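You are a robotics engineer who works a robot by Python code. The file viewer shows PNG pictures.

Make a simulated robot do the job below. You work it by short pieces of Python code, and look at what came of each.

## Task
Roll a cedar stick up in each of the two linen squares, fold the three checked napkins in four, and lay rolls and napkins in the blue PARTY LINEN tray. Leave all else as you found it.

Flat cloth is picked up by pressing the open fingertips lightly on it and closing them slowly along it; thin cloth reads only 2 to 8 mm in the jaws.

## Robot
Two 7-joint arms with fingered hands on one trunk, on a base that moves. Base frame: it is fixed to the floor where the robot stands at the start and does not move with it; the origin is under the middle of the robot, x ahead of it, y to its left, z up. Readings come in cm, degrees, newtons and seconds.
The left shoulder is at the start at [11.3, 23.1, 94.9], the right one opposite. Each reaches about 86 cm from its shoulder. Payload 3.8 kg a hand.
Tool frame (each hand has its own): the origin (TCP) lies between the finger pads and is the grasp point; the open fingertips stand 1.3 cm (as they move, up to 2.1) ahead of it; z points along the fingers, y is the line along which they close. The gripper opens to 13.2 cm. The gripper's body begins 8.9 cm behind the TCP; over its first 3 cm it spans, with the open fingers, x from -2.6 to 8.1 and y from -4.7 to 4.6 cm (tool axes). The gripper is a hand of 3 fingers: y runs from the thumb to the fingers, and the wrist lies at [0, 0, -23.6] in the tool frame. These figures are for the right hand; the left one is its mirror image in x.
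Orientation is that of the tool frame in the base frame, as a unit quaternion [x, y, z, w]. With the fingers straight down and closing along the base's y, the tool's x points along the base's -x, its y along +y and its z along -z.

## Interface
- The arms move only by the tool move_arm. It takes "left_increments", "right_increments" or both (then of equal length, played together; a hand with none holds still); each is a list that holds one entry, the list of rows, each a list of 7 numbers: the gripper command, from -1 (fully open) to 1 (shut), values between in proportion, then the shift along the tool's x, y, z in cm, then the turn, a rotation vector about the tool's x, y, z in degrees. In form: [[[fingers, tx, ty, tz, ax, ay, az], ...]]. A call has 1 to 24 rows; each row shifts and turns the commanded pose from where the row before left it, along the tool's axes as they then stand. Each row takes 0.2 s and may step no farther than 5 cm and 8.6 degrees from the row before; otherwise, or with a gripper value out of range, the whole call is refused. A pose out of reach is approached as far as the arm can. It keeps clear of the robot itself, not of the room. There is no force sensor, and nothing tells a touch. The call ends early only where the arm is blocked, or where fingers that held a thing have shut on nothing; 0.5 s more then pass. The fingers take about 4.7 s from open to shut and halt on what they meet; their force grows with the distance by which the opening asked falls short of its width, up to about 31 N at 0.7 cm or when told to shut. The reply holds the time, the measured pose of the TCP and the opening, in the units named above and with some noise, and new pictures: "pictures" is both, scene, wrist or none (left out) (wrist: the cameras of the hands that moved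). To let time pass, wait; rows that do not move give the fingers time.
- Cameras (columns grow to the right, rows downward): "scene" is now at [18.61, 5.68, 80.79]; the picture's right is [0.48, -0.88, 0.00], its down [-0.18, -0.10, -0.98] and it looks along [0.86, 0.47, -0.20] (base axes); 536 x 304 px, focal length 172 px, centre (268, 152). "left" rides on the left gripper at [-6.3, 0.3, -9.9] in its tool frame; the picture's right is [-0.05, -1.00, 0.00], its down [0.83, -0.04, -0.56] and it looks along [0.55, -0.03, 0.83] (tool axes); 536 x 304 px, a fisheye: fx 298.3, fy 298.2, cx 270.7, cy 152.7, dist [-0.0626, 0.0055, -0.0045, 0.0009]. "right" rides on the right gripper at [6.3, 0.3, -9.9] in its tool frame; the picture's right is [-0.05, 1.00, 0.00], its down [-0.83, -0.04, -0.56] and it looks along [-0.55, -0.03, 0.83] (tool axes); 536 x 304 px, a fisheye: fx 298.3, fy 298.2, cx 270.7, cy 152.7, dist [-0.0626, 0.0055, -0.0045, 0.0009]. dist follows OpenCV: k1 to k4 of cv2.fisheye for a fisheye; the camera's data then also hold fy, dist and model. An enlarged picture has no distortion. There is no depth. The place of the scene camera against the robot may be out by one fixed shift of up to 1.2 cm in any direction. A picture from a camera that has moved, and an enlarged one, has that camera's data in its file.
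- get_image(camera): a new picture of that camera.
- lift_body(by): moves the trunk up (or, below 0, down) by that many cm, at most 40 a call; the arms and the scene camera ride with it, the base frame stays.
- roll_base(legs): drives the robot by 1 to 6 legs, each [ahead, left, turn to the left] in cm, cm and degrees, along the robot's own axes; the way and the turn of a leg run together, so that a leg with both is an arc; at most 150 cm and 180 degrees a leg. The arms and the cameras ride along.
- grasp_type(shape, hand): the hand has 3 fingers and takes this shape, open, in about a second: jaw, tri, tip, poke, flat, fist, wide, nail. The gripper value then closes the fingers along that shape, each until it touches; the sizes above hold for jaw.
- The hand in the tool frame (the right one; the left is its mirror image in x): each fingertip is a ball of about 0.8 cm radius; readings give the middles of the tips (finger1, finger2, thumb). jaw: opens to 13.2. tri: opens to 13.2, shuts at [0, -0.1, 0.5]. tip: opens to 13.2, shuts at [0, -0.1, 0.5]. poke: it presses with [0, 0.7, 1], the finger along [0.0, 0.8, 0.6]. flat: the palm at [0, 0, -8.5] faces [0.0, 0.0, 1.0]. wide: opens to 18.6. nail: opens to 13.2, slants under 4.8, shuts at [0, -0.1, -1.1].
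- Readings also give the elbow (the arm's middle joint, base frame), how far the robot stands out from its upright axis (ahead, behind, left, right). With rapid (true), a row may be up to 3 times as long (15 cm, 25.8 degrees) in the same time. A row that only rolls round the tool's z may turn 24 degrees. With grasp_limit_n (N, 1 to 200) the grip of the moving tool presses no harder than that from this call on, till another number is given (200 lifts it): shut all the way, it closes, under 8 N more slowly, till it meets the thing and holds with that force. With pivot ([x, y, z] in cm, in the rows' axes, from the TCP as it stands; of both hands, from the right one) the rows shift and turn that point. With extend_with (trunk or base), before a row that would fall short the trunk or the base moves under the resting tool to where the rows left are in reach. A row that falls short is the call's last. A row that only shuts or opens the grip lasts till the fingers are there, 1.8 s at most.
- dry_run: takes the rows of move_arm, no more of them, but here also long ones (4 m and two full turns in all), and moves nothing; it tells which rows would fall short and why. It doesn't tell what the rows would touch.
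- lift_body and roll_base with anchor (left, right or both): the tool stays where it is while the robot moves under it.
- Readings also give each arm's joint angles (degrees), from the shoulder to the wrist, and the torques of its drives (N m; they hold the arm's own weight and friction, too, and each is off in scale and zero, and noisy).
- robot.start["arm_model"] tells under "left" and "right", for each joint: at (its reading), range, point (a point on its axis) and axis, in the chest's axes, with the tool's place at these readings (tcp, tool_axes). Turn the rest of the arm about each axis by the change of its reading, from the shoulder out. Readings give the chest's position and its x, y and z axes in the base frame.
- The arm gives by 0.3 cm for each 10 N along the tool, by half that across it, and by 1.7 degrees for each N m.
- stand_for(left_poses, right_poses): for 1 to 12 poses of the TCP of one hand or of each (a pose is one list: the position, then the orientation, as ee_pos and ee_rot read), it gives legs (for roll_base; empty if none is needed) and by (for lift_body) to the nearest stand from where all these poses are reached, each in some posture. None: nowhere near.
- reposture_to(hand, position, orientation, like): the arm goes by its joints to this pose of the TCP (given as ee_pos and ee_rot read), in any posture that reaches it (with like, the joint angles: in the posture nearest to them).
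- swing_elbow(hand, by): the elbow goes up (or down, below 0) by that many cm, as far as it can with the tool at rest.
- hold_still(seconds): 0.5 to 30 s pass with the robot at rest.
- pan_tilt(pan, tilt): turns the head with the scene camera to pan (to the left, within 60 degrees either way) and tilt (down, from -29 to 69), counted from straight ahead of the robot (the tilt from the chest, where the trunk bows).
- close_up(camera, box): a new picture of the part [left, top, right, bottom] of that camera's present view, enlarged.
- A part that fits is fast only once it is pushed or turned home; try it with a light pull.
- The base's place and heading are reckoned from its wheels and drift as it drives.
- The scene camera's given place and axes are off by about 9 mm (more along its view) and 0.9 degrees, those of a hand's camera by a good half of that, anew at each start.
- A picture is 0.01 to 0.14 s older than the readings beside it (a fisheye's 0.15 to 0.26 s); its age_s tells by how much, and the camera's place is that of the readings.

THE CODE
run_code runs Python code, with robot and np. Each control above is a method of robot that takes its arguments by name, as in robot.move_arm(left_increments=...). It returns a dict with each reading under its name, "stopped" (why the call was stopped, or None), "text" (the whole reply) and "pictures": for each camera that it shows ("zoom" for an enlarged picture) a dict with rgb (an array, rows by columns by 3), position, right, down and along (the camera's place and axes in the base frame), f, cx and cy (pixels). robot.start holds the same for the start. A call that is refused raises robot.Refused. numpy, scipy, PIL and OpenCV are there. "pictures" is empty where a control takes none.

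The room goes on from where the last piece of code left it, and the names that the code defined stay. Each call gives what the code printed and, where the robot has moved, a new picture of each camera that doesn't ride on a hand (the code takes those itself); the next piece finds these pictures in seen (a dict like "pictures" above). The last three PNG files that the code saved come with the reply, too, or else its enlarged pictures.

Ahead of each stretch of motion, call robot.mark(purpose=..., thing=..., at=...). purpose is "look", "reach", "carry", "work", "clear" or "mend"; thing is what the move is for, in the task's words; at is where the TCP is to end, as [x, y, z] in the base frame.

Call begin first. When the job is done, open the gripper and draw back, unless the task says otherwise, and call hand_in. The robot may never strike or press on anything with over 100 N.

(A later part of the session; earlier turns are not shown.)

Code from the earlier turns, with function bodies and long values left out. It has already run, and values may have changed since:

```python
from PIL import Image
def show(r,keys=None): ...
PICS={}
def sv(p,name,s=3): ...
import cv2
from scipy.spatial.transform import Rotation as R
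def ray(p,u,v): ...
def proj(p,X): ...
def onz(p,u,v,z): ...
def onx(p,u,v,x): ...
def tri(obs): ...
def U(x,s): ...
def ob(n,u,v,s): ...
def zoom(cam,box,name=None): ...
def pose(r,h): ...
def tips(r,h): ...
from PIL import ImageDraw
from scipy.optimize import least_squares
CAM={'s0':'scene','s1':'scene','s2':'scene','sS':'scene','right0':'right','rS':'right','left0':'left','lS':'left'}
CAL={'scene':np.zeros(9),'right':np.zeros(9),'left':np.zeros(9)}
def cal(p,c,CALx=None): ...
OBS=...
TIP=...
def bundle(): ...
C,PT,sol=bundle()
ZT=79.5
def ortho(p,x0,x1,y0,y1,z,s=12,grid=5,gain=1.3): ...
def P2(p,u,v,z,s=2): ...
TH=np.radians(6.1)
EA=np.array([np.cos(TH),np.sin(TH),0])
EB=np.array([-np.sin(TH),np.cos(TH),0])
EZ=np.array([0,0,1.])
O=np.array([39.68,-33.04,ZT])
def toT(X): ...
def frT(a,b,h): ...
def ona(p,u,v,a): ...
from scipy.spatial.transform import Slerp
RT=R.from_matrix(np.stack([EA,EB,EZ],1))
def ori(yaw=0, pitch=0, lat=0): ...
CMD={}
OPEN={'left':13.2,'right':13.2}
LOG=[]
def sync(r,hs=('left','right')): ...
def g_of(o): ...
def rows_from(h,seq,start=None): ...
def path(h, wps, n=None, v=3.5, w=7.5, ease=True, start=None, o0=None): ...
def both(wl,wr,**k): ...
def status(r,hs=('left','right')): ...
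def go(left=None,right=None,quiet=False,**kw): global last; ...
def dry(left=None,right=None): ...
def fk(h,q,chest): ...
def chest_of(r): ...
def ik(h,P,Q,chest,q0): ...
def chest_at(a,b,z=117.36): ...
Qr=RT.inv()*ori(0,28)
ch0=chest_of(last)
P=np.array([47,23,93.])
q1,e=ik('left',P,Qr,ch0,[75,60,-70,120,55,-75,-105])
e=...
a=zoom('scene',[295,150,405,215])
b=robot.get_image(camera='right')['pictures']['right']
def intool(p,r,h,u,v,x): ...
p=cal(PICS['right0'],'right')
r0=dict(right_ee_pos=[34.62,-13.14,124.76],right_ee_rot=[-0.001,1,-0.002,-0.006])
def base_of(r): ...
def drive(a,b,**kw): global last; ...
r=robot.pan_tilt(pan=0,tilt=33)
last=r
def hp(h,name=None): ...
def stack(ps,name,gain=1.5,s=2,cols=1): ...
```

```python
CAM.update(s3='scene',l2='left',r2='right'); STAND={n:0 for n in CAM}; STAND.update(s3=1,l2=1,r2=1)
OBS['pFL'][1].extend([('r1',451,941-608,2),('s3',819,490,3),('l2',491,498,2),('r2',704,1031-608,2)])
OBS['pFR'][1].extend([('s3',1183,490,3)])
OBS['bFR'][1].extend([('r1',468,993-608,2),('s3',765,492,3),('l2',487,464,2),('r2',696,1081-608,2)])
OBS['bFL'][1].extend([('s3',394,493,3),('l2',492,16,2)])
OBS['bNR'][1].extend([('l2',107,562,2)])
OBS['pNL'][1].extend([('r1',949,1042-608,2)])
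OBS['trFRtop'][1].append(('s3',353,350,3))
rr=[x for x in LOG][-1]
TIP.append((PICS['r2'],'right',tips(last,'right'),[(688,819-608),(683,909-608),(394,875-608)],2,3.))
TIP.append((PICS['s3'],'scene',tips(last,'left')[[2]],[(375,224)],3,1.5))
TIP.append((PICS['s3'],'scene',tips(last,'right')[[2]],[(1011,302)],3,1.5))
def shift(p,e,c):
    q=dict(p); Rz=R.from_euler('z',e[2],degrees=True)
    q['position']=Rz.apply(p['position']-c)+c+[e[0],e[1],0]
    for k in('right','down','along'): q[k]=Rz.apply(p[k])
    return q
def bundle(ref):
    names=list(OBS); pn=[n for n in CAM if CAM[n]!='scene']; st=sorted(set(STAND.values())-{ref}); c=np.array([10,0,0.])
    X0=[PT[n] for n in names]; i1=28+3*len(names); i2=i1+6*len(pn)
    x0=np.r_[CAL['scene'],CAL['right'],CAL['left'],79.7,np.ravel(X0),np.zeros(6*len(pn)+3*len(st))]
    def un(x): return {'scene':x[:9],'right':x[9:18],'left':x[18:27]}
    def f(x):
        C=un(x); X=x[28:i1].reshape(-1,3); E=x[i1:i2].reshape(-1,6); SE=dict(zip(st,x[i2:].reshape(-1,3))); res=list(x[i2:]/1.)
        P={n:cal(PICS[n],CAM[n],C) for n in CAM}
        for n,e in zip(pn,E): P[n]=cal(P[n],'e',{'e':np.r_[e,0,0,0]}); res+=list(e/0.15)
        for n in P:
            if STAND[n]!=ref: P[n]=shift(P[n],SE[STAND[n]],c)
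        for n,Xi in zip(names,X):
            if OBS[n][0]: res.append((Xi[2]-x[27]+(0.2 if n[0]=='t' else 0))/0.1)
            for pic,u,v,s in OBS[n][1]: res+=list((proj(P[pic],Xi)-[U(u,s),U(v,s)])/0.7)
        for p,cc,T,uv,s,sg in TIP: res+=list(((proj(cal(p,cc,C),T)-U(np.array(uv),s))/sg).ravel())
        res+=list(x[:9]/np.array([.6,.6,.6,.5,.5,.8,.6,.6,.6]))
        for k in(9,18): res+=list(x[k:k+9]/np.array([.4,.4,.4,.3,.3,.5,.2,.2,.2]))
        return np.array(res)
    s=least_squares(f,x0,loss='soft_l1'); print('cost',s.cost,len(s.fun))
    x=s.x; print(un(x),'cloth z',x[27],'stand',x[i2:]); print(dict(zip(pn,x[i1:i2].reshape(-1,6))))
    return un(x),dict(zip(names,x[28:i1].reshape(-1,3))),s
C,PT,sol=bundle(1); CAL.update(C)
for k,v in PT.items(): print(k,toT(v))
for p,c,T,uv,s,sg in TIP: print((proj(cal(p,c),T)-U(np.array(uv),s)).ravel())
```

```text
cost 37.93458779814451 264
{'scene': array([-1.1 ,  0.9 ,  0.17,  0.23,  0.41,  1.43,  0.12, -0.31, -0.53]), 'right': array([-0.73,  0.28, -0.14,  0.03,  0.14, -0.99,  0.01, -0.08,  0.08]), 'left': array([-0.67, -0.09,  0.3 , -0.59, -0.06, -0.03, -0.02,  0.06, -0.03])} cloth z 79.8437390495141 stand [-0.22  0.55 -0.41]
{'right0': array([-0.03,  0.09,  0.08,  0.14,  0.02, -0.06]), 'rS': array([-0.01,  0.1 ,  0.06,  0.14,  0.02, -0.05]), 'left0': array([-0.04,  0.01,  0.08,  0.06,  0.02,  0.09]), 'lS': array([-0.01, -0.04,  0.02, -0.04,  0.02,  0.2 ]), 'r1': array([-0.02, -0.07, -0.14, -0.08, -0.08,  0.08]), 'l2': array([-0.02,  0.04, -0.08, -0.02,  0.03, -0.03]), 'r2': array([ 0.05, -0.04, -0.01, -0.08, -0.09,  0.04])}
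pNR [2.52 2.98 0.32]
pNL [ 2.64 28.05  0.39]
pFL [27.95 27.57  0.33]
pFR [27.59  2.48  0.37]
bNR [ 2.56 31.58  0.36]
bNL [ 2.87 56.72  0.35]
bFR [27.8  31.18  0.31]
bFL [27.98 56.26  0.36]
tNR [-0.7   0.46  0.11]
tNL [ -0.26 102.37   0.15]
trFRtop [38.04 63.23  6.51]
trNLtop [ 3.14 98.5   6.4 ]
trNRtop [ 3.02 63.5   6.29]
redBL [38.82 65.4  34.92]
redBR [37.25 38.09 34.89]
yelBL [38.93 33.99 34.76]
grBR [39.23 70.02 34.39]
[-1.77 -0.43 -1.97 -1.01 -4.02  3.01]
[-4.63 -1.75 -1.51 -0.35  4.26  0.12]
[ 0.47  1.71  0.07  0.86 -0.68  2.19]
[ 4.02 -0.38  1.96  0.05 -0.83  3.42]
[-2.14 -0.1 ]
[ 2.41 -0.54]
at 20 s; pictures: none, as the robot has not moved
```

```python
def setframe(o,th):
    global O,TH,EA,EB,RT,ZT
    O=np.array(o,float);ZT=O[2];TH=np.radians(th);EA=np.array([np.cos(TH),np.sin(TH),0]); EB=np.array([-np.sin(TH),np.cos(TH),0]);RT=R.from_matrix(np.stack([EA,EB,EZ],1))
setframe(frT(-0.68,0.45,0.14),5.72)
for k,v in PT.items(): print(k,toT(v),end='; ')
def orthoT(p,a0,a1,b0,b1,h,s=20,grid=2,gain=1.4):
    As=np.arange(a1,a0,-1/s); Bs=np.arange(b1,b0,-1/s)
    B,A=np.meshgrid(Bs,As); W=O+A[...,None]*EA+B[...,None]*EB+h*EZ
    uv=proj(p,W).astype(np.float32)
    im=cv2.remap(np.ascontiguousarray(p['rgb']),uv[...,0],uv[...,1],cv2.INTER_CUBIC)
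    im=Image.fromarray(np.clip(im*gain,0,255).astype(np.uint8)); d=ImageDraw.Draw(im,'RGBA')
    if grid:
        for x in np.arange(np.ceil(a0/grid)*grid,a1,grid):
            d.line([0,(a1-x)*s,im.width,(a1-x)*s],fill=(255,255,255,50)); d.text((2,(a1-x)*s),'%g'%x,fill='yellow')
        for y in np.arange(np.ceil(b0/grid)*grid,b1,grid):
            d.line([(b1-y)*s,0,(b1-y)*s,im.height],fill=(255,255,255,50)); d.text(((b1-y)*s+2,2),'%g'%y,fill='yellow')
    return np.array(im)
s3=cal(PICS['s3'],'scene');l2=cal(PICS['l2'],'left');r2=cal(PICS['r2'],'right')
stack([orthoT(p,26,44,0,58,1.1,s=25) for p in(s3,l2,r2)],'o',gain=1,s=1)
```

```text
pNR [3.18 2.55 0.18]; pNL [ 3.13 27.62  0.25]; pFL [28.45 27.31  0.19]; pFR [28.26  2.21  0.23]; bNR [ 3.03 31.15  0.22]; bNL [ 3.18 56.29  0.21]; bFR [28.27 30.92  0.17]; bFL [28.29 56.    0.22]; tNR [-0.02  0.01 -0.03]; tNL [ -0.26 101.92   0.01]; trFRtop [38.3  63.03  6.37]; trNLtop [ 3.17 98.08  6.26]; trNRtop [ 3.28 63.07  6.15]; redBL [39.06 65.21 34.78]; redBR [37.68 37.89 34.75]; yelBL [39.38 33.8  34.62]; grBR [39.45 69.83 34.25];
at 20 s; pictures: o.png
```

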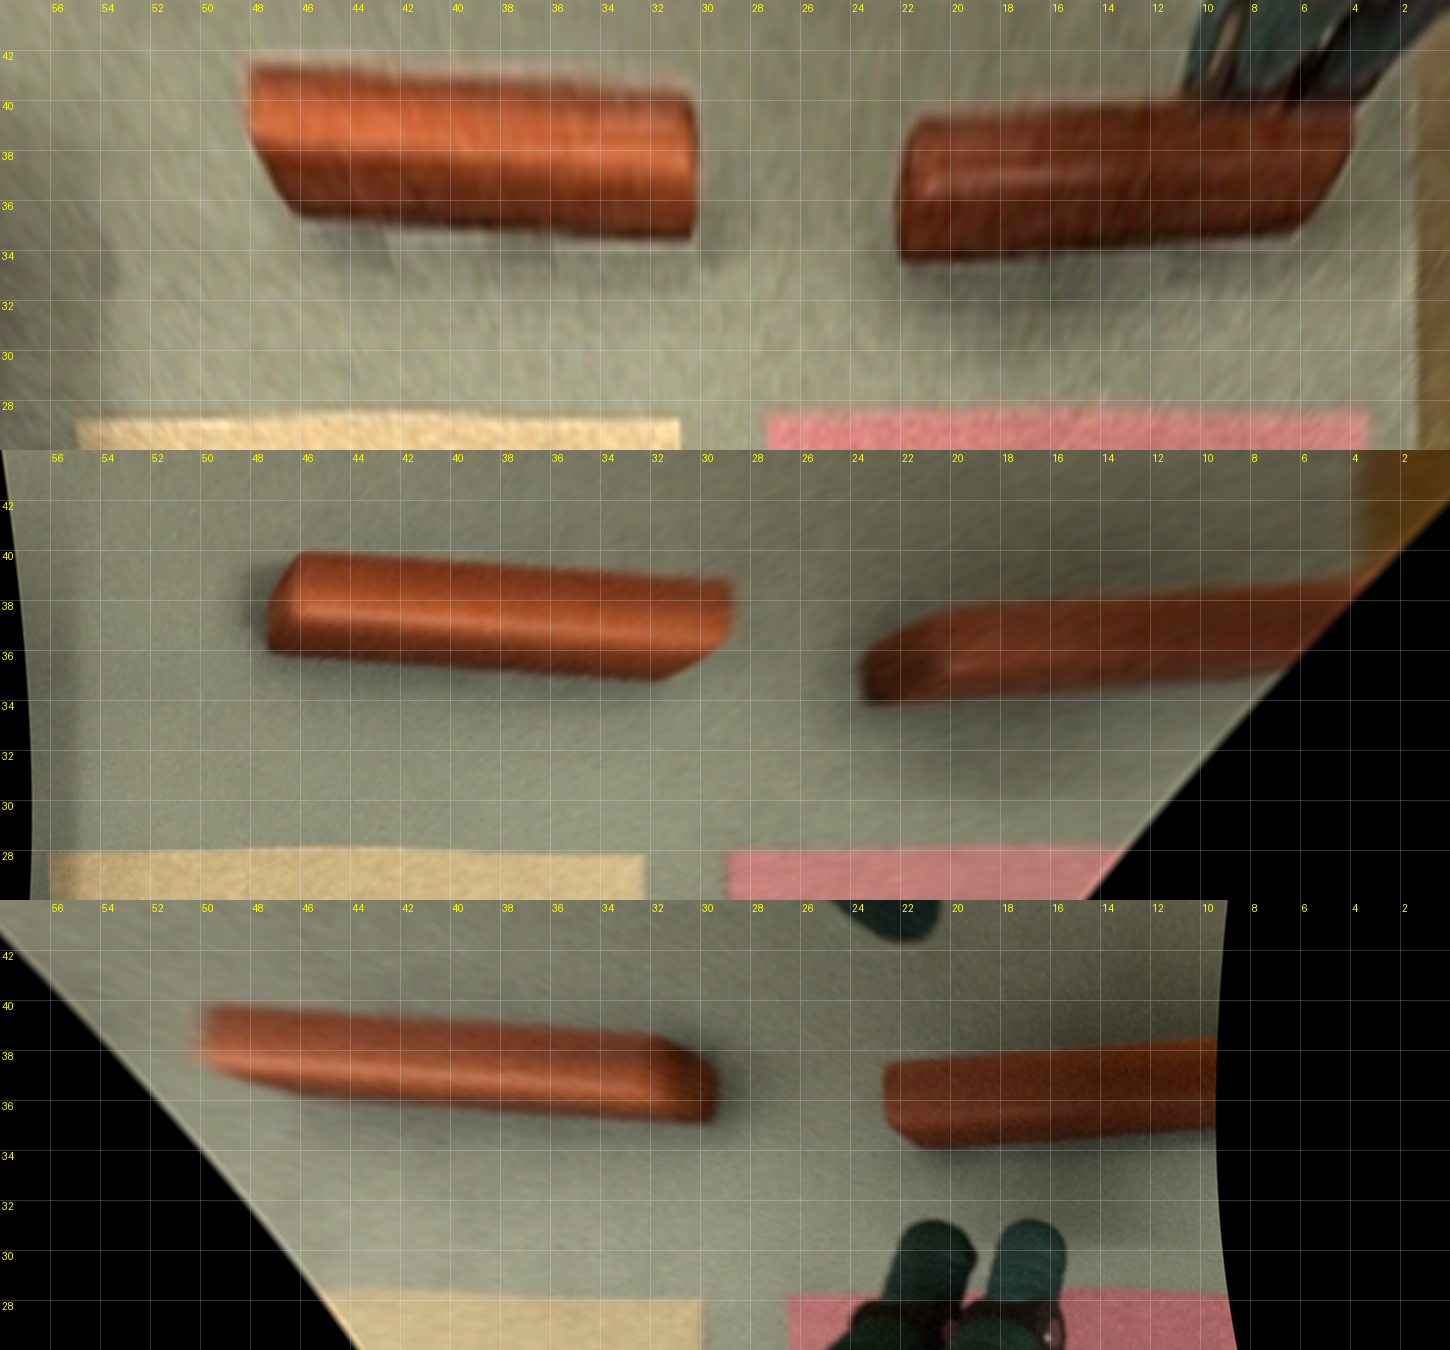

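```python
SA=(37.3,38.8,-4.3);SB=(36.4,13.7,4.2)
def appr(S): 
    a,b,y=S; return [(frT(a-3,b,7),ori(y,22),5.0),(frT(a-.5,b,4.2),ori(y,13),5.0),(frT(a-.05,b,1.95),ori(y,7),5.0)]
wl=appr(SA); wl=[(frT(30,44,10.5),ori(-2,26),7.5)]+wl
S=both(wl,appr(SB),v=2.5); print(len(S['left']))
d=robot.dry_run(left_increments=[rows_from('left',S['left'])],right_increments=[rows_from('right',S['right'])]); print(d['text'])
if 'every row is in reach' in d['text']:
    robot.mark(purpose="reach",thing="cedar sticks",at=frT(SB[0],SB[1],1.95).tolist())
    r=go(**S)
    stack([hp('left'),hp('right')],'h')
```

```text
20
every row is in reach
left fingertips at the last pose, as now bent (base frame): [[64.8, 10.7, 80.2], [64.8, 8.3, 80.2], [79.6, 9.8, 82.1]]
right fingertips at the last pose, as now bent (base frame): [[70.7, -17.1, 80.8], [70.3, -14.7, 80.7], [77.1, -14.8, 81.7]]
left T [37.17 38.74  2.1 ] err [-0.08 -0.06  0.15] rot err 0.4 gap 4.82 q [81.7, 29.9, -70.7, 60.9, 73.4, -76.2, -136.8] 
   tips [[-1.2, 3.22, 0.47], [1.2, 3.19, 0.51], [0.01, -3.36, 0.47]] tipH [1.23 1.19 2.06] tq [17.12, 3.97, 4.29, 1.21, -0.32, -0.16, 0.08]
right T [36.29 13.76  2.17] err [-0.06  0.06  0.22] rot err 0.2 gap 4.96 q [84.9, 41.0, -82.2, 69.8, 82.5, -69.3, -135.7] 
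   tips [[1.16, 3.29, 0.5], [-1.2, 3.2, 0.54], [0.02, -3.41, 0.36]] tipH [1.28 1.23 2.23] tq [15.63, 4.13, 4.85, -0.75, 0.05, 0.08, 0.03]
t 24.2 stopped None chest [13.14, -6.2, 117.29]
at 24 s; pictures: scene, h.png
```

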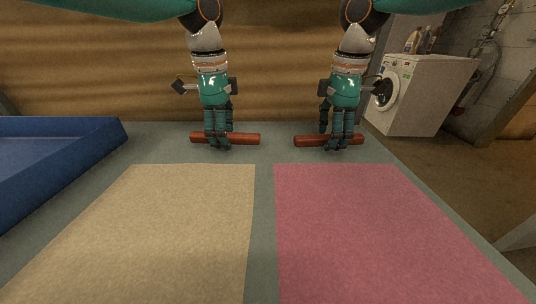

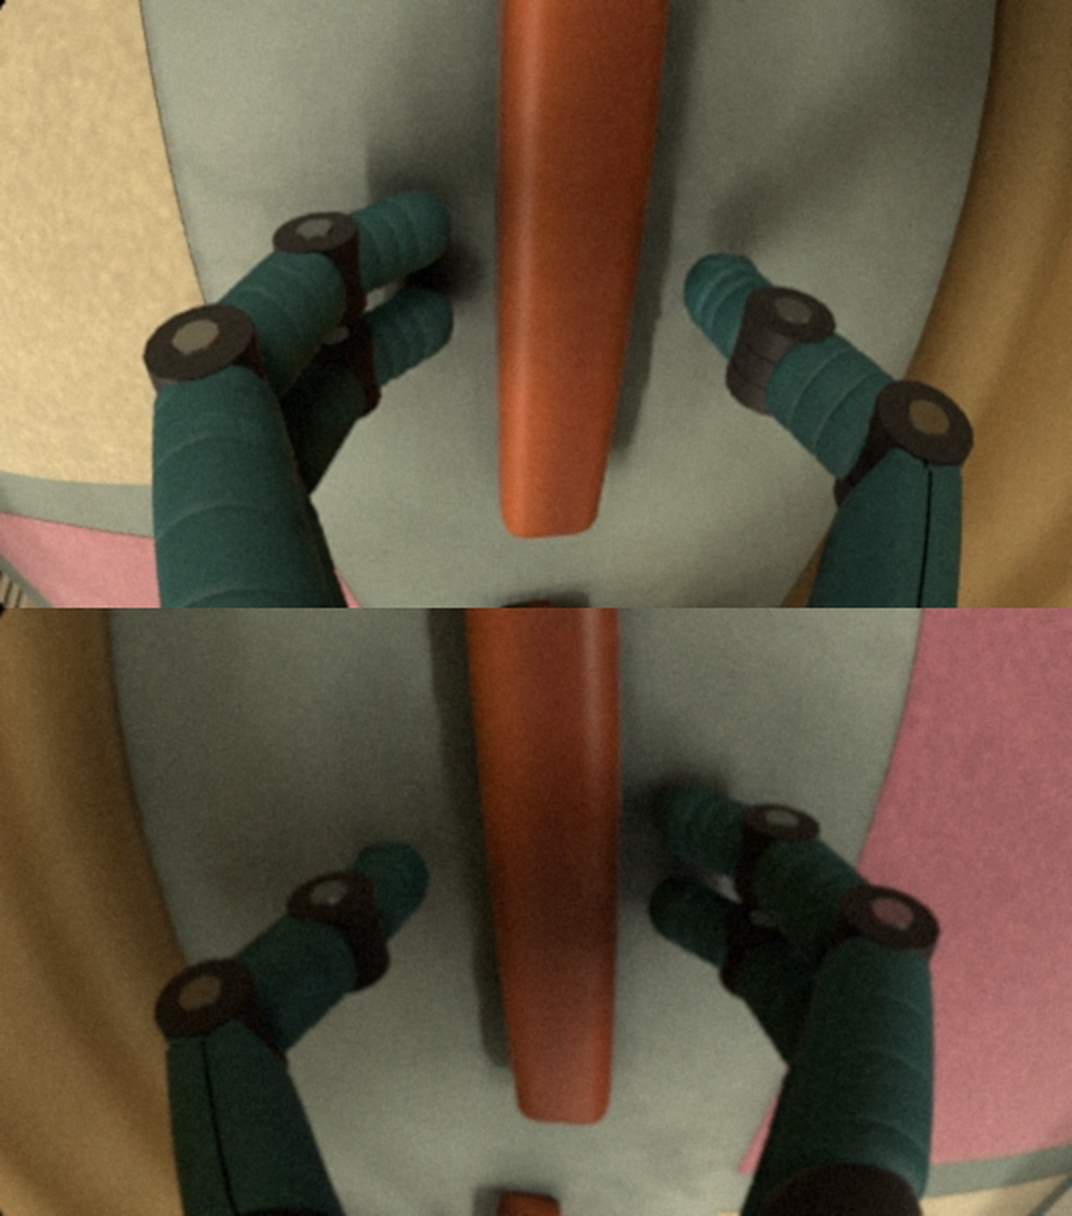

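```python
def hold(h,n,o=None): 
    P,Q=CMD[h]; return [(P,Q,OPEN[h] if o is None else o)]*n
def lin(h,P=None,Q=None,o=None,n=4,start=None,o0=None,ramp=False):
    P0,Q0=start or CMD[h]; oo=OPEN[h] if o0 is None else o0
    P=P0 if P is None else np.array(P,float);Q=Q0 if Q is None else Q;o=oo if o is None else o
    sl=Slerp([0,1],R.concatenate([Q0,Q]))
    return [(P0+(P-P0)*t,sl(t),oo+(o-oo)*t if ramp else o) for t in np.arange(1,n+1)/n]
r=go(left=lin('left',frT(SA[0],SA[1],1.95),ori(SA[2],4),1.0,6),right=lin('right',frT(SB[0],SB[1],1.95),ori(SB[2],4),1.0,6),grasp_limit_n=10)
stack([hp('left'),hp('right')],'h')
```

```text
left T [37.31 38.85  1.96] err [0.01 0.05 0.01] rot err 0.1 gap 2.56 q [82.7, 27.4, -70.1, 54.7, 75.9, -78.4, -140.9] 
   tips [[-1.25, 2.13, 0.45], [1.19, 2.1, 0.53], [-0.03, -1.99, 0.34]] tipH [1.37 1.28 1.76] tq [20.01, 3.26, 5.2, 1.26, -0.03, -0.2, 0.04]
right T [36.38 13.77  2.01] err [-0.02  0.07  0.06] rot err 0.3 gap 2.44 q [85.1, 39.2, -81.5, 65.4, 85.3, -71.5, -139.2] 
   tips [[1.14, 1.95, 0.46], [-1.21, 2.1, 0.46], [-0.02, -2.06, 0.39]] tipH [1.41 1.39 1.77] tq [18.57, 5.15, 5.68, -0.36, -0.07, 0.02, 0.1]
t 25.8 stopped None chest [13.23, -6.16, 117.3]
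at 26 s; pictures: scene, h.png
```

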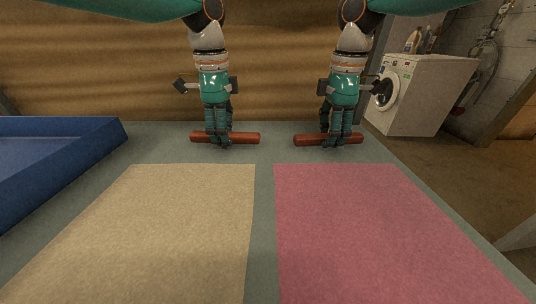

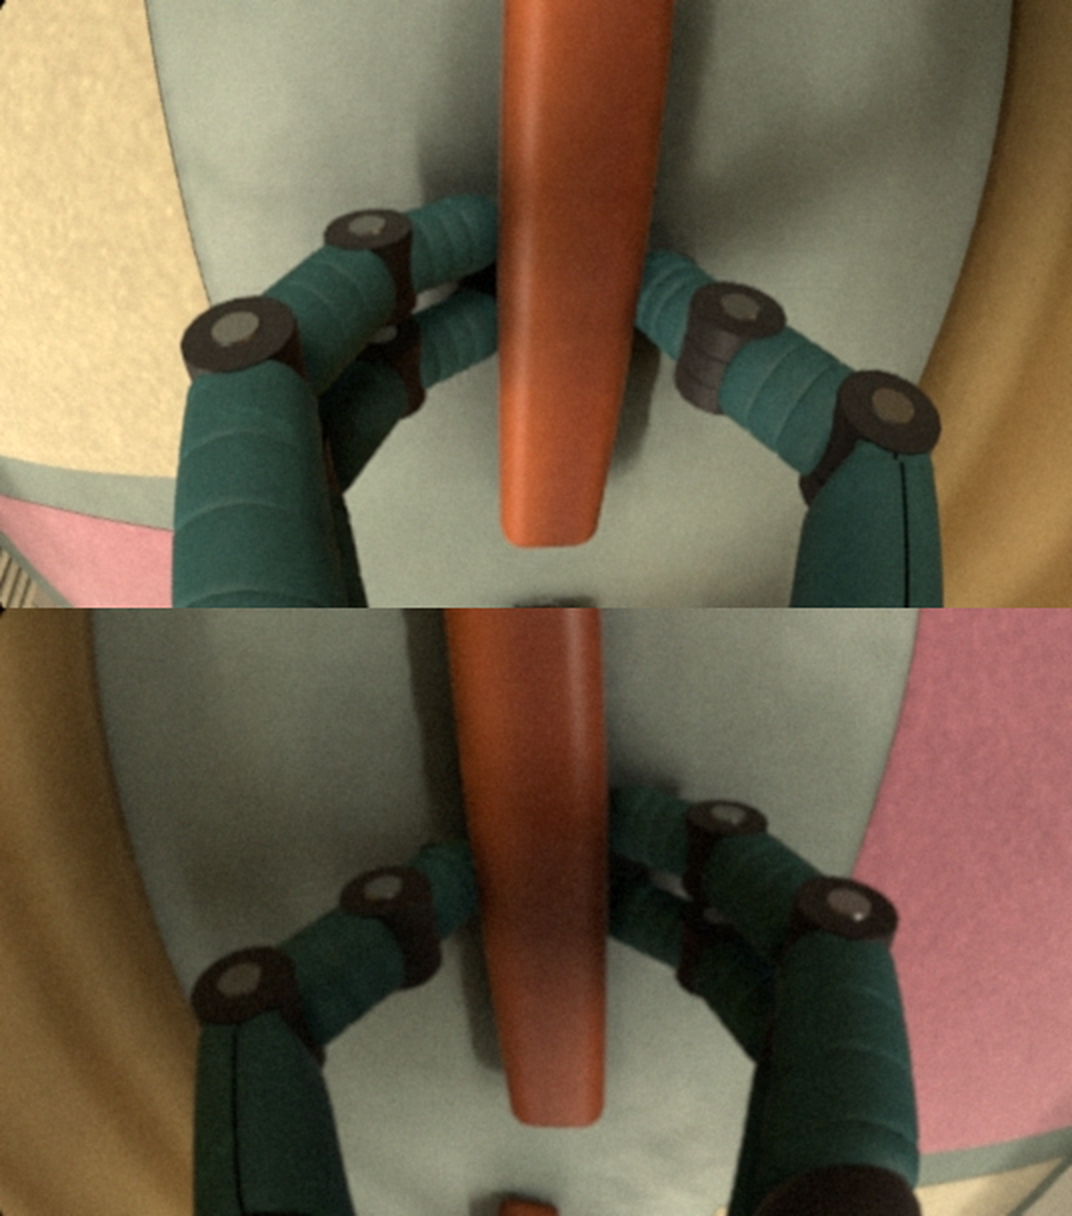

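```python
def carry(S,b): return [(frT(S[0]-.6,S[1],3.2),ori(S[2],5),None),(frT(28,(S[1]+b)/2,4.6),ori(S[2]/2,5),None),(frT(18.3,b,3.5),ori(0,4),None),(frT(17.75,b,2.22),ori(0,4),None)]
S=both(carry(SA,43.6),carry(SB,14.9),v=2.0)
robot.mark(purpose="carry",thing="cedar sticks",at=frT(17.75,14.9,2.22).tolist())
r=go(**S)
stack([hp('left'),hp('right')],'h')
```

```text
left T [17.68 43.63  2.19] err [-0.07  0.03 -0.03] rot err 0.2 gap 2.56 q [70.3, 53.4, -71.6, 115.0, 68.3, -82.0, -103.4] 
   tips [[-1.25, 2.13, 0.45], [1.19, 2.1, 0.53], [-0.03, -1.99, 0.34]] tipH [1.59 1.52 1.99] tq [14.42, 3.43, 6.11, 1.68, -0.08, -0.16, 0.06]
right T [17.73 14.94  2.24] err [-0.02  0.04  0.02] rot err 0.3 gap 2.44 q [82.1, 55.0, -86.3, 115.6, 72.3, -72.3, -98.0] 
   tips [[1.14, 1.95, 0.46], [-1.21, 2.1, 0.46], [-0.02, -2.06, 0.39]] tipH [1.64 1.62 2.01] tq [13.66, 5.21, 5.72, 0.69, -0.15, 0.1, 0.08]
t 29.0 stopped None chest [13.22, -6.17, 117.31]
at 29 s; pictures: scene, h.png
```

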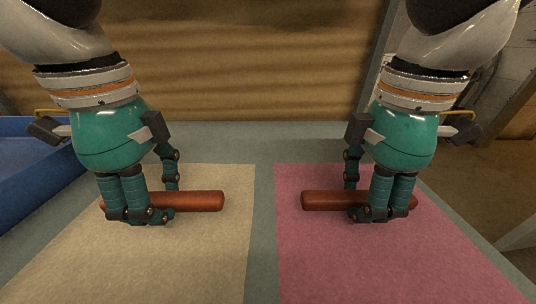

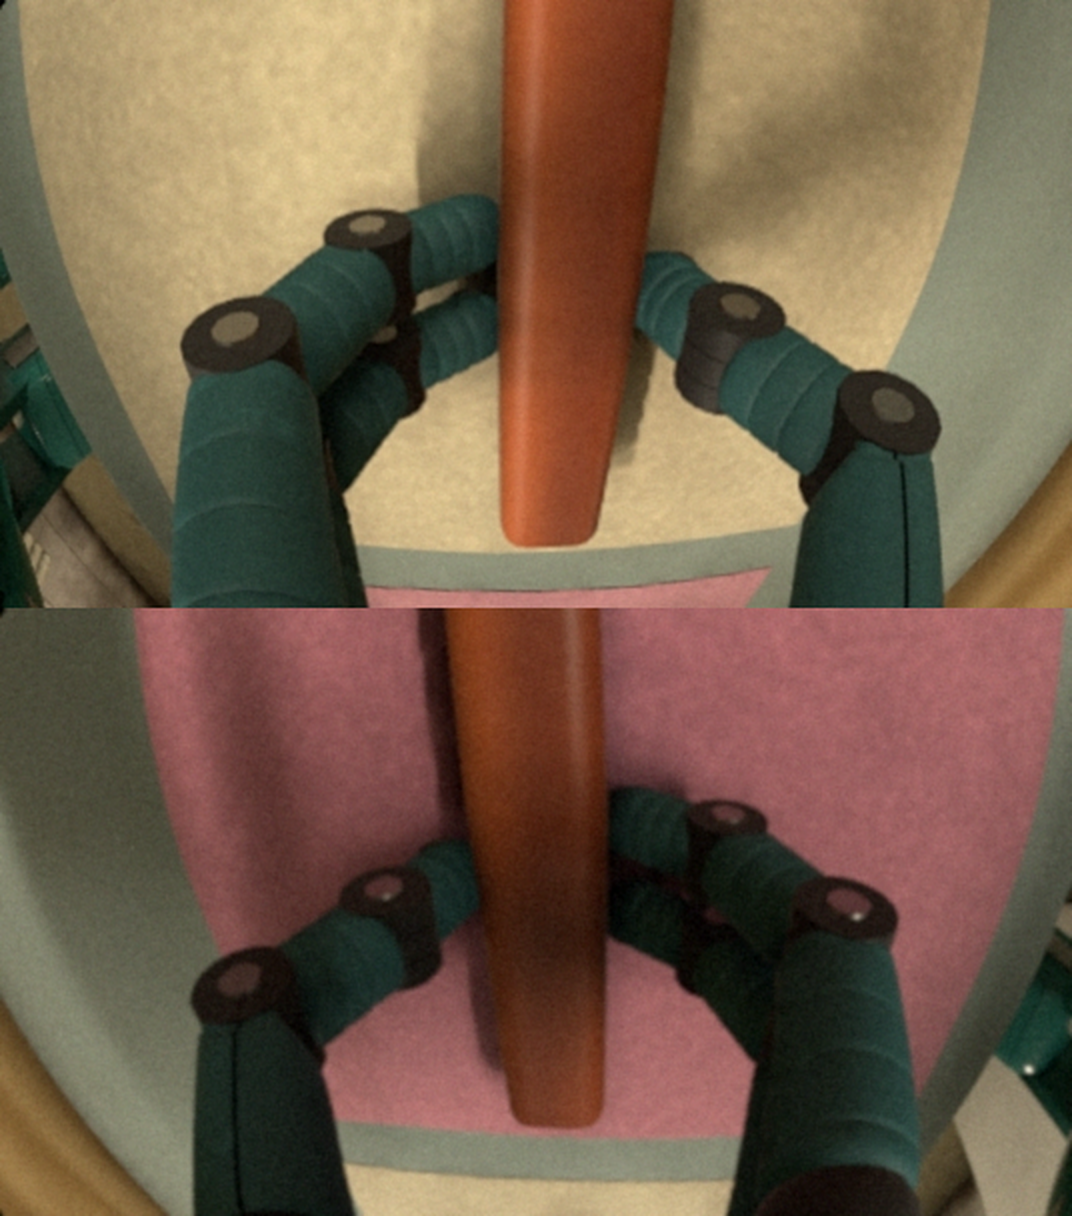

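```python
robot.mark(purpose="clear",thing="cedar sticks",at=frT(17.75,14.9,5.5).tolist())
r=go(left=hold('left',2,3.6),right=hold('right',2,3.6),quiet=True)
wl=[(frT(17.8,43.6,5.0),ori(0,3),3.6),(frT(22,47.5,6),ori(0,0),3.3),(frT(25.2,50.6,3.8),ori(0,-1),3.3),(frT(25.2,50.6,2.3),ori(0,-1),3.3)]
wr=[(frT(17.8,14.9,5.0),ori(0,3),3.6),(frT(22,26,6.5),ori(0,0),3.3),(frT(25.2,36.2,4.2),ori(0,-1),3.3),(frT(25.2,36.6,2.3),ori(0,-1),3.3)]
S=both(wl,wr,v=2.5)
d=robot.dry_run(left_increments=[rows_from('left',S['left'])],right_increments=[rows_from('right',S['right'])]); print(d['text'][:200])
if 'every row is in reach' in d['text']:
    robot.mark(purpose="reach",thing="far edge of the beige linen square",at=frT(25.2,36.6,2.3).tolist())
    r=go(**S)
    r=robot.pan_tilt(pan=20,tilt=42); last=r; status(r)
    stack([hp('left','l3'),hp('right','r3')],'h'); sv(r['pictures']['scene'],'s')
```

```text
every row is in reach
left fingertips at the last pose, as now bent (base frame): [[56.2, 21.1, 81.5], [56.6, 18.8, 81.5], [61.6, 20.5, 81.5]]
right fingertips at the last pose, as now bent (base fram
left T [25.2  50.59  2.34] err [ 0.   -0.01  0.04] rot err 0.4 gap 3.4 q [71.3, 55.7, -68.4, 94.7, 79.0, -81.0, -127.1] 
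   tips [[-1.26, 2.42, 0.46], [1.21, 2.4, 0.49], [0.01, -2.6, 0.4]] tipH [1.93 1.91 1.88] tq [15.52, 5.17, 6.1, 1.5, -0.12, -0.16, 0.12]
right T [25.18 36.63  2.26] err [-0.02  0.03 -0.04] rot err 0.4 gap 3.36 q [91.1, 13.9, -82.1, 65.0, 84.5, -78.1, -109.7] 
   tips [[1.2, 2.49, 0.44], [-1.13, 2.5, 0.55], [0.03, -2.6, 0.39]] tipH [1.85 1.73 1.84] tq [17.43, 3.72, 5.69, 0.42, -0.03, -0.03, 0.11]
t 33.4 stopped None chest [13.24, -6.17, 117.29]
left T [25.19 50.62  2.36] err [-0.01  0.02  0.06] rot err 0.4 gap 3.4 q [71.3, 55.8, -68.4, 94.7, 79.0, -81.0, -127.1] 
   tips [[-1.26, 2.42, 0.46], [1.21, 2.4, 0.49], [0.01, -2.6, 0.4]] tipH [1.95 1.93 1.9 ] tq [15.62, 4.88, 6.17, 1.35, -0.05, -0.18, 0.09]
right T [25.19 36.63  2.31] err [-0.01  0.03  0.01] rot err 0.5 gap 3.36 q [91.2, 14.0, -82.1, 65.0, 84.5, -78.1, -109.7] 
   tips [[1.2, 2.49, 0.44], [-1.13, 2.5, 0.55], [0.03, -2.6, 0.39]] tipH [1.9  1.78 1.89] tq [16.89, 3.78, 5.32, -0.11, 0.0, -0.01, 0.05]
t 34.6 stopped None chest [13.23, -6.17, 117.29]
at 35 s; pictures: scene, h.png, s.png
```

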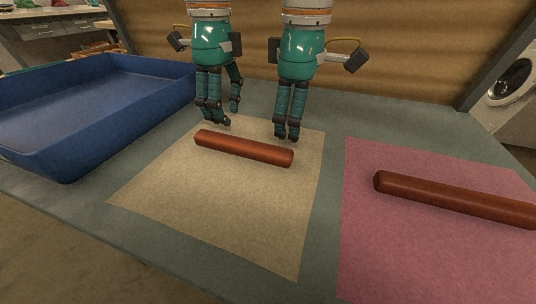

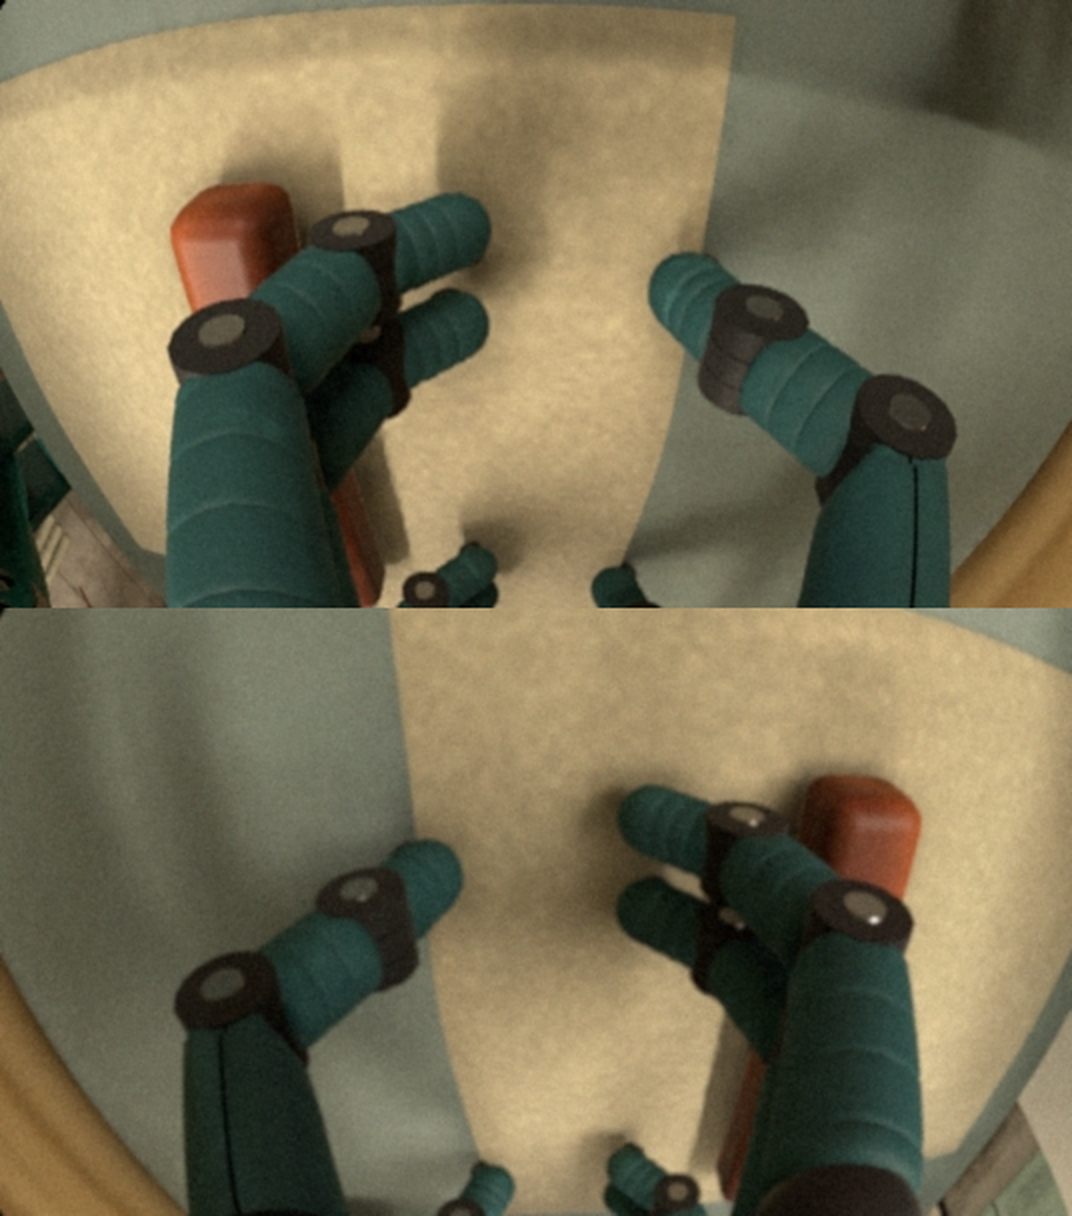

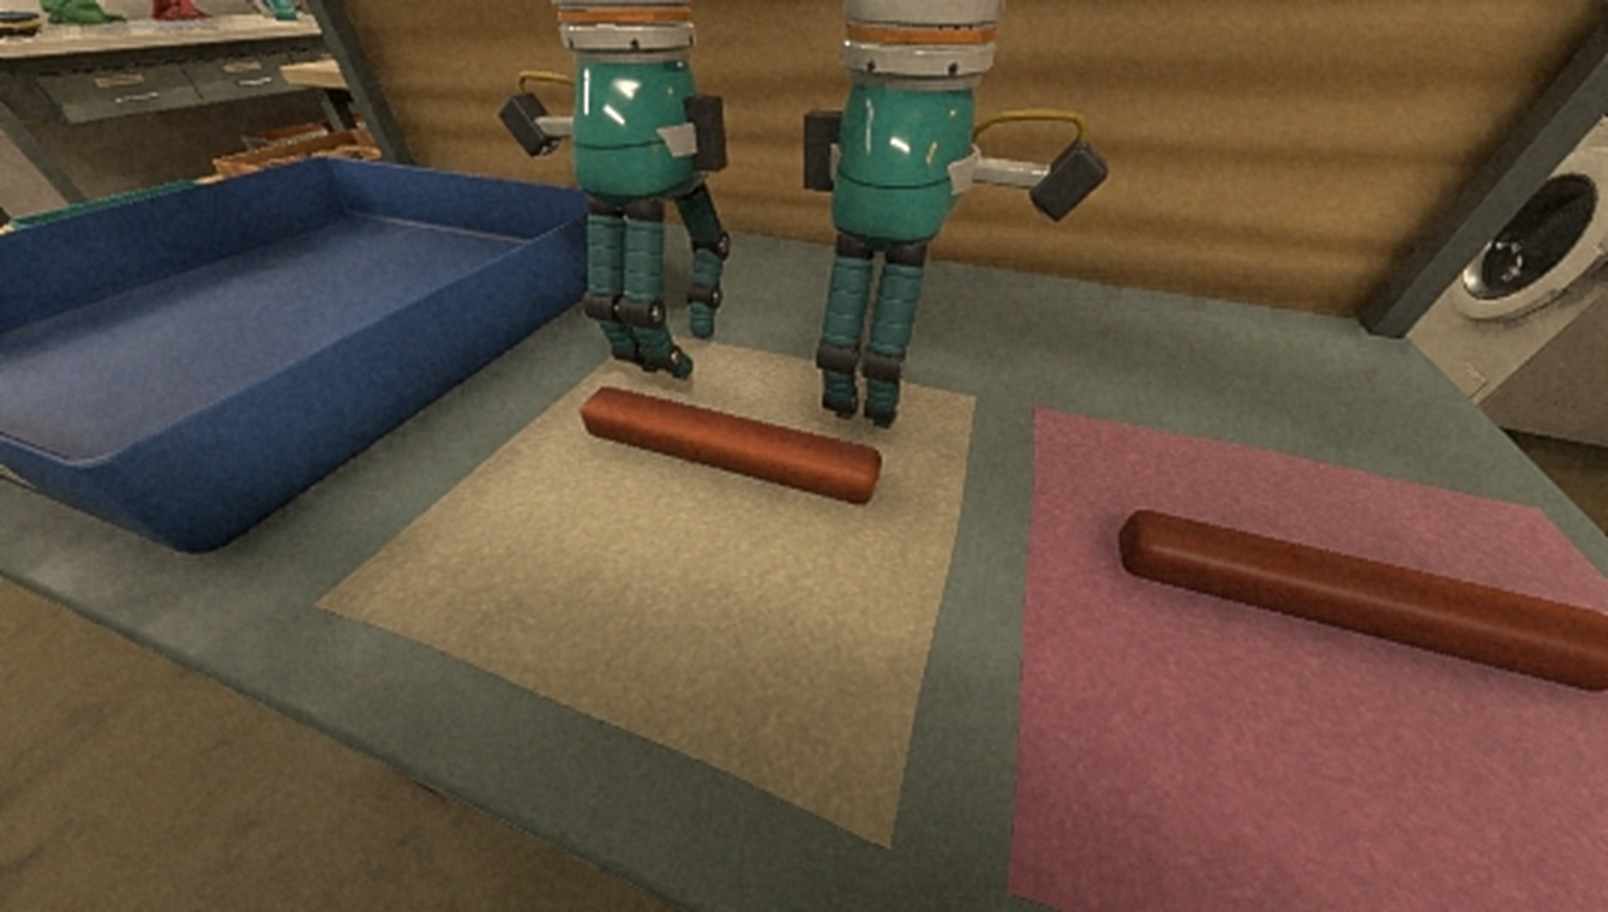

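```python
robot.mark(purpose="reach",thing="far edge of the beige linen square",at=frT(25.0,36.6,1.2).tolist())
r=go(left=lin('left',frT(24.85,50.6,1.2),n=3)+[(frT(24.85,50.6,1.2),CMD['left'][1],3.3)],right=lin('right',frT(25.0,36.6,1.2),n=3)+[(frT(25.0,36.6,1.2),CMD['right'][1],3.3)])
stack([hp('left'),hp('right')],'h')
```

```text
left T [24.9  50.51  1.71] err [ 0.05 -0.09  0.51] rot err 0.4 gap 3.32 q [70.5, 55.6, -68.7, 95.0, 77.9, -80.2, -126.6] 
   tips [[-1.26, 2.42, 0.46], [1.21, 2.4, 0.49], [0.06, -2.43, 0.42]] tipH [1.27 1.25 1.26] tq [10.72, 2.89, 2.48, 1.59, 0.59, -0.07, 0.12]
right T [25.06 36.64  1.82] err [0.06 0.04 0.62] rot err 0.5 gap 3.44 q [90.5, 13.5, -82.2, 64.4, 84.0, -77.6, -109.9] 
   tips [[1.18, 2.43, 0.54], [-1.19, 2.38, 0.47], [0.03, -2.6, 0.39]] tipH [1.3  1.37 1.41] tq [10.86, 1.24, 2.06, -0.1, 0.24, 0.37, 0.03]
t 35.8 stopped None chest [13.07, -6.23, 117.3]
at 36 s; pictures: scene, h.png
```

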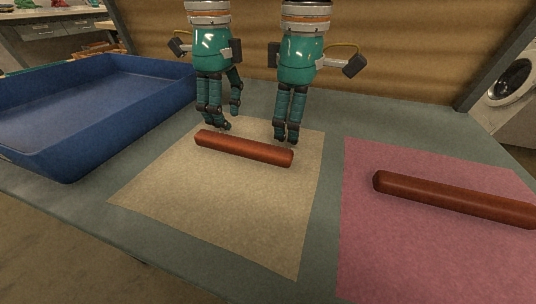

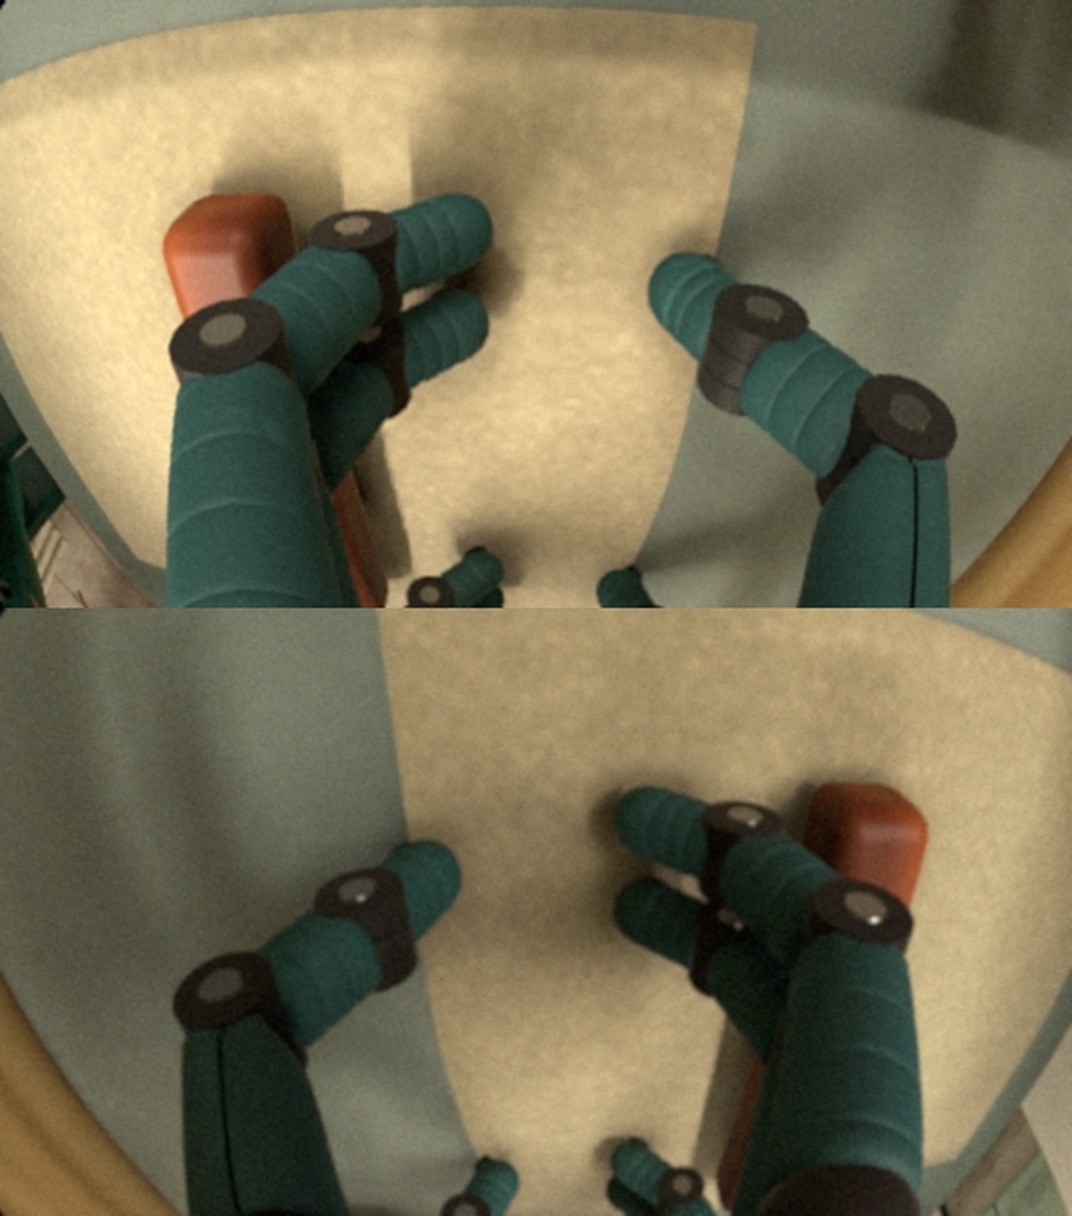

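```python
HC={'left':1.72,'right':1.82}
def pinch(h,hh,o0,n=8,keep='fingers',extra=3):
    P,Q=CMD[h]; P=P.copy(); P[2]=ZT+hh; y=Q.apply([0,1,0]); y[2]=0
    k={'fingers':.5,'thumb':-.5,'mid':0}[keep]
    s=[(P,Q,o0)]
    for t in np.arange(1,n+1)/n: s.append((P+y*k*(o0-0.3)*t,Q,o0*(1-t)))
    return s+[s[-1]]*extra
robot.mark(purpose="work",thing="far edge of the beige linen square",at=frT(23.5,36.6,1.65).tolist())
r=go(left=pinch('left',HC['left']-.17,3.3),right=pinch('right',HC['right']-.17,3.3),grasp_limit_n=20)
stack([hp('left'),hp('right')],'h')
stack([zoom('scene',[170,90,340,186])],'z')
```

```text
left T [23.31 50.57  1.56] err [-0.04 -0.03  0.01] rot err 0.4 gap 0.08 q [69.5, 57.1, -68.7, 98.8, 77.7, -80.3, -124.5] 
   tips [[-1.22, 0.37, 0.31], [1.2, 0.34, 0.17], [0.01, -0.14, -0.01]] tipH [1.25 1.4  1.57] tq [15.56, 5.18, 6.21, 1.59, -0.03, -0.25, 0.13]
right T [23.46 36.68  1.8 ] err [-0.04  0.08  0.15] rot err 0.4 gap 0.0 q [90.9, 15.0, -83.6, 69.6, 84.3, -77.0, -106.1] 
   tips [[1.26, 0.17, 0.47], [-1.22, 0.24, 0.54], [0.04, -0.19, 0.33]] tipH [1.33 1.26 1.47] tq [15.15, 2.84, 4.64, -0.39, -0.09, 0.08, 0.04]
t 38.7 stopped None chest [13.17, -6.18, 117.32]
at 39 s; pictures: scene, h.png, z.png
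```

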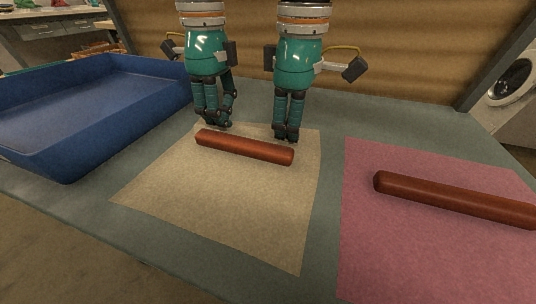

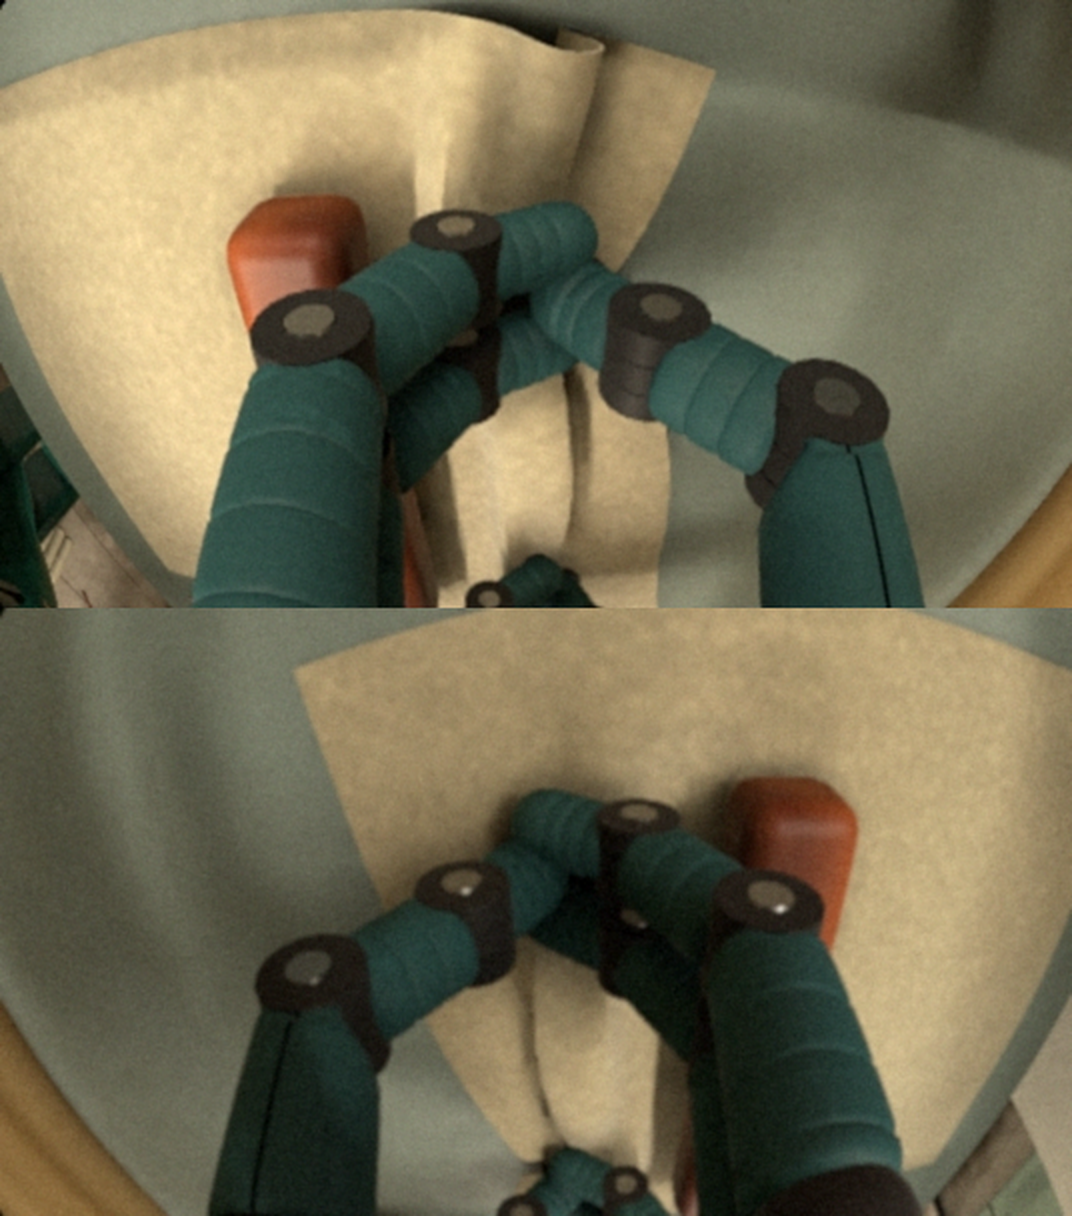

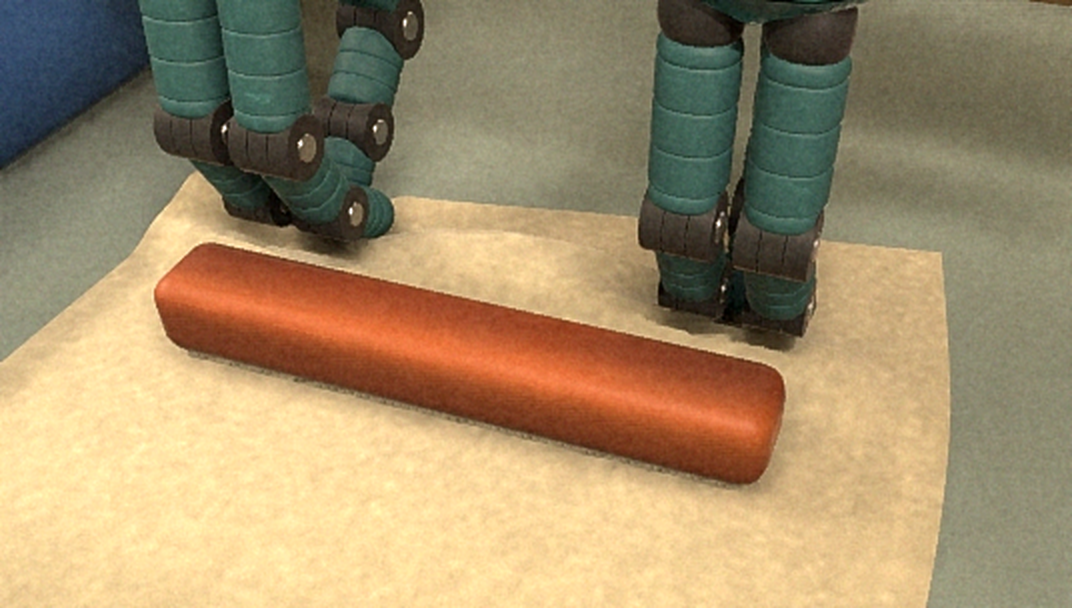

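```python
robot.mark(purpose="work",thing="far edge of the beige linen square",at=frT(22.5,36.6,3.8).tolist())
r=go(left=lin('left',frT(22.6,50.6,3.7),n=4),right=lin('right',frT(22.7,36.6,3.8),n=4))
stack([hp('left'),hp('right')],'h')
stack([zoom('scene',[170,80,340,176])],'z')
```

```text
left T [22.55 50.55  3.71] err [-0.05 -0.05  0.01] rot err 0.3 gap 0.0 q [71.5, 59.5, -68.9, 102.5, 79.8, -81.2, -122.6] 
   tips [[-1.22, 0.37, 0.31], [1.2, 0.34, 0.17], [0.01, -0.14, -0.01]] tipH [3.4  3.55 3.72] tq [15.32, 5.2, 6.25, 1.18, 0.04, -0.24, 0.03]
right T [22.67 36.67  3.76] err [-0.03  0.07 -0.04] rot err 0.4 gap 0.0 q [92.3, 16.6, -82.5, 73.5, 84.9, -78.8, -103.7] 
   tips [[1.21, 0.29, 0.47], [-1.2, 0.38, 0.43], [0.0, -0.39, 0.28]] tipH [3.29 3.33 3.48] tq [17.04, 3.83, 5.9, -0.33, 0.04, -0.08, 0.04]
t 40.2 stopped None chest [13.2, -6.19, 117.3]
at 41 s; pictures: scene, h.png, z.png
```

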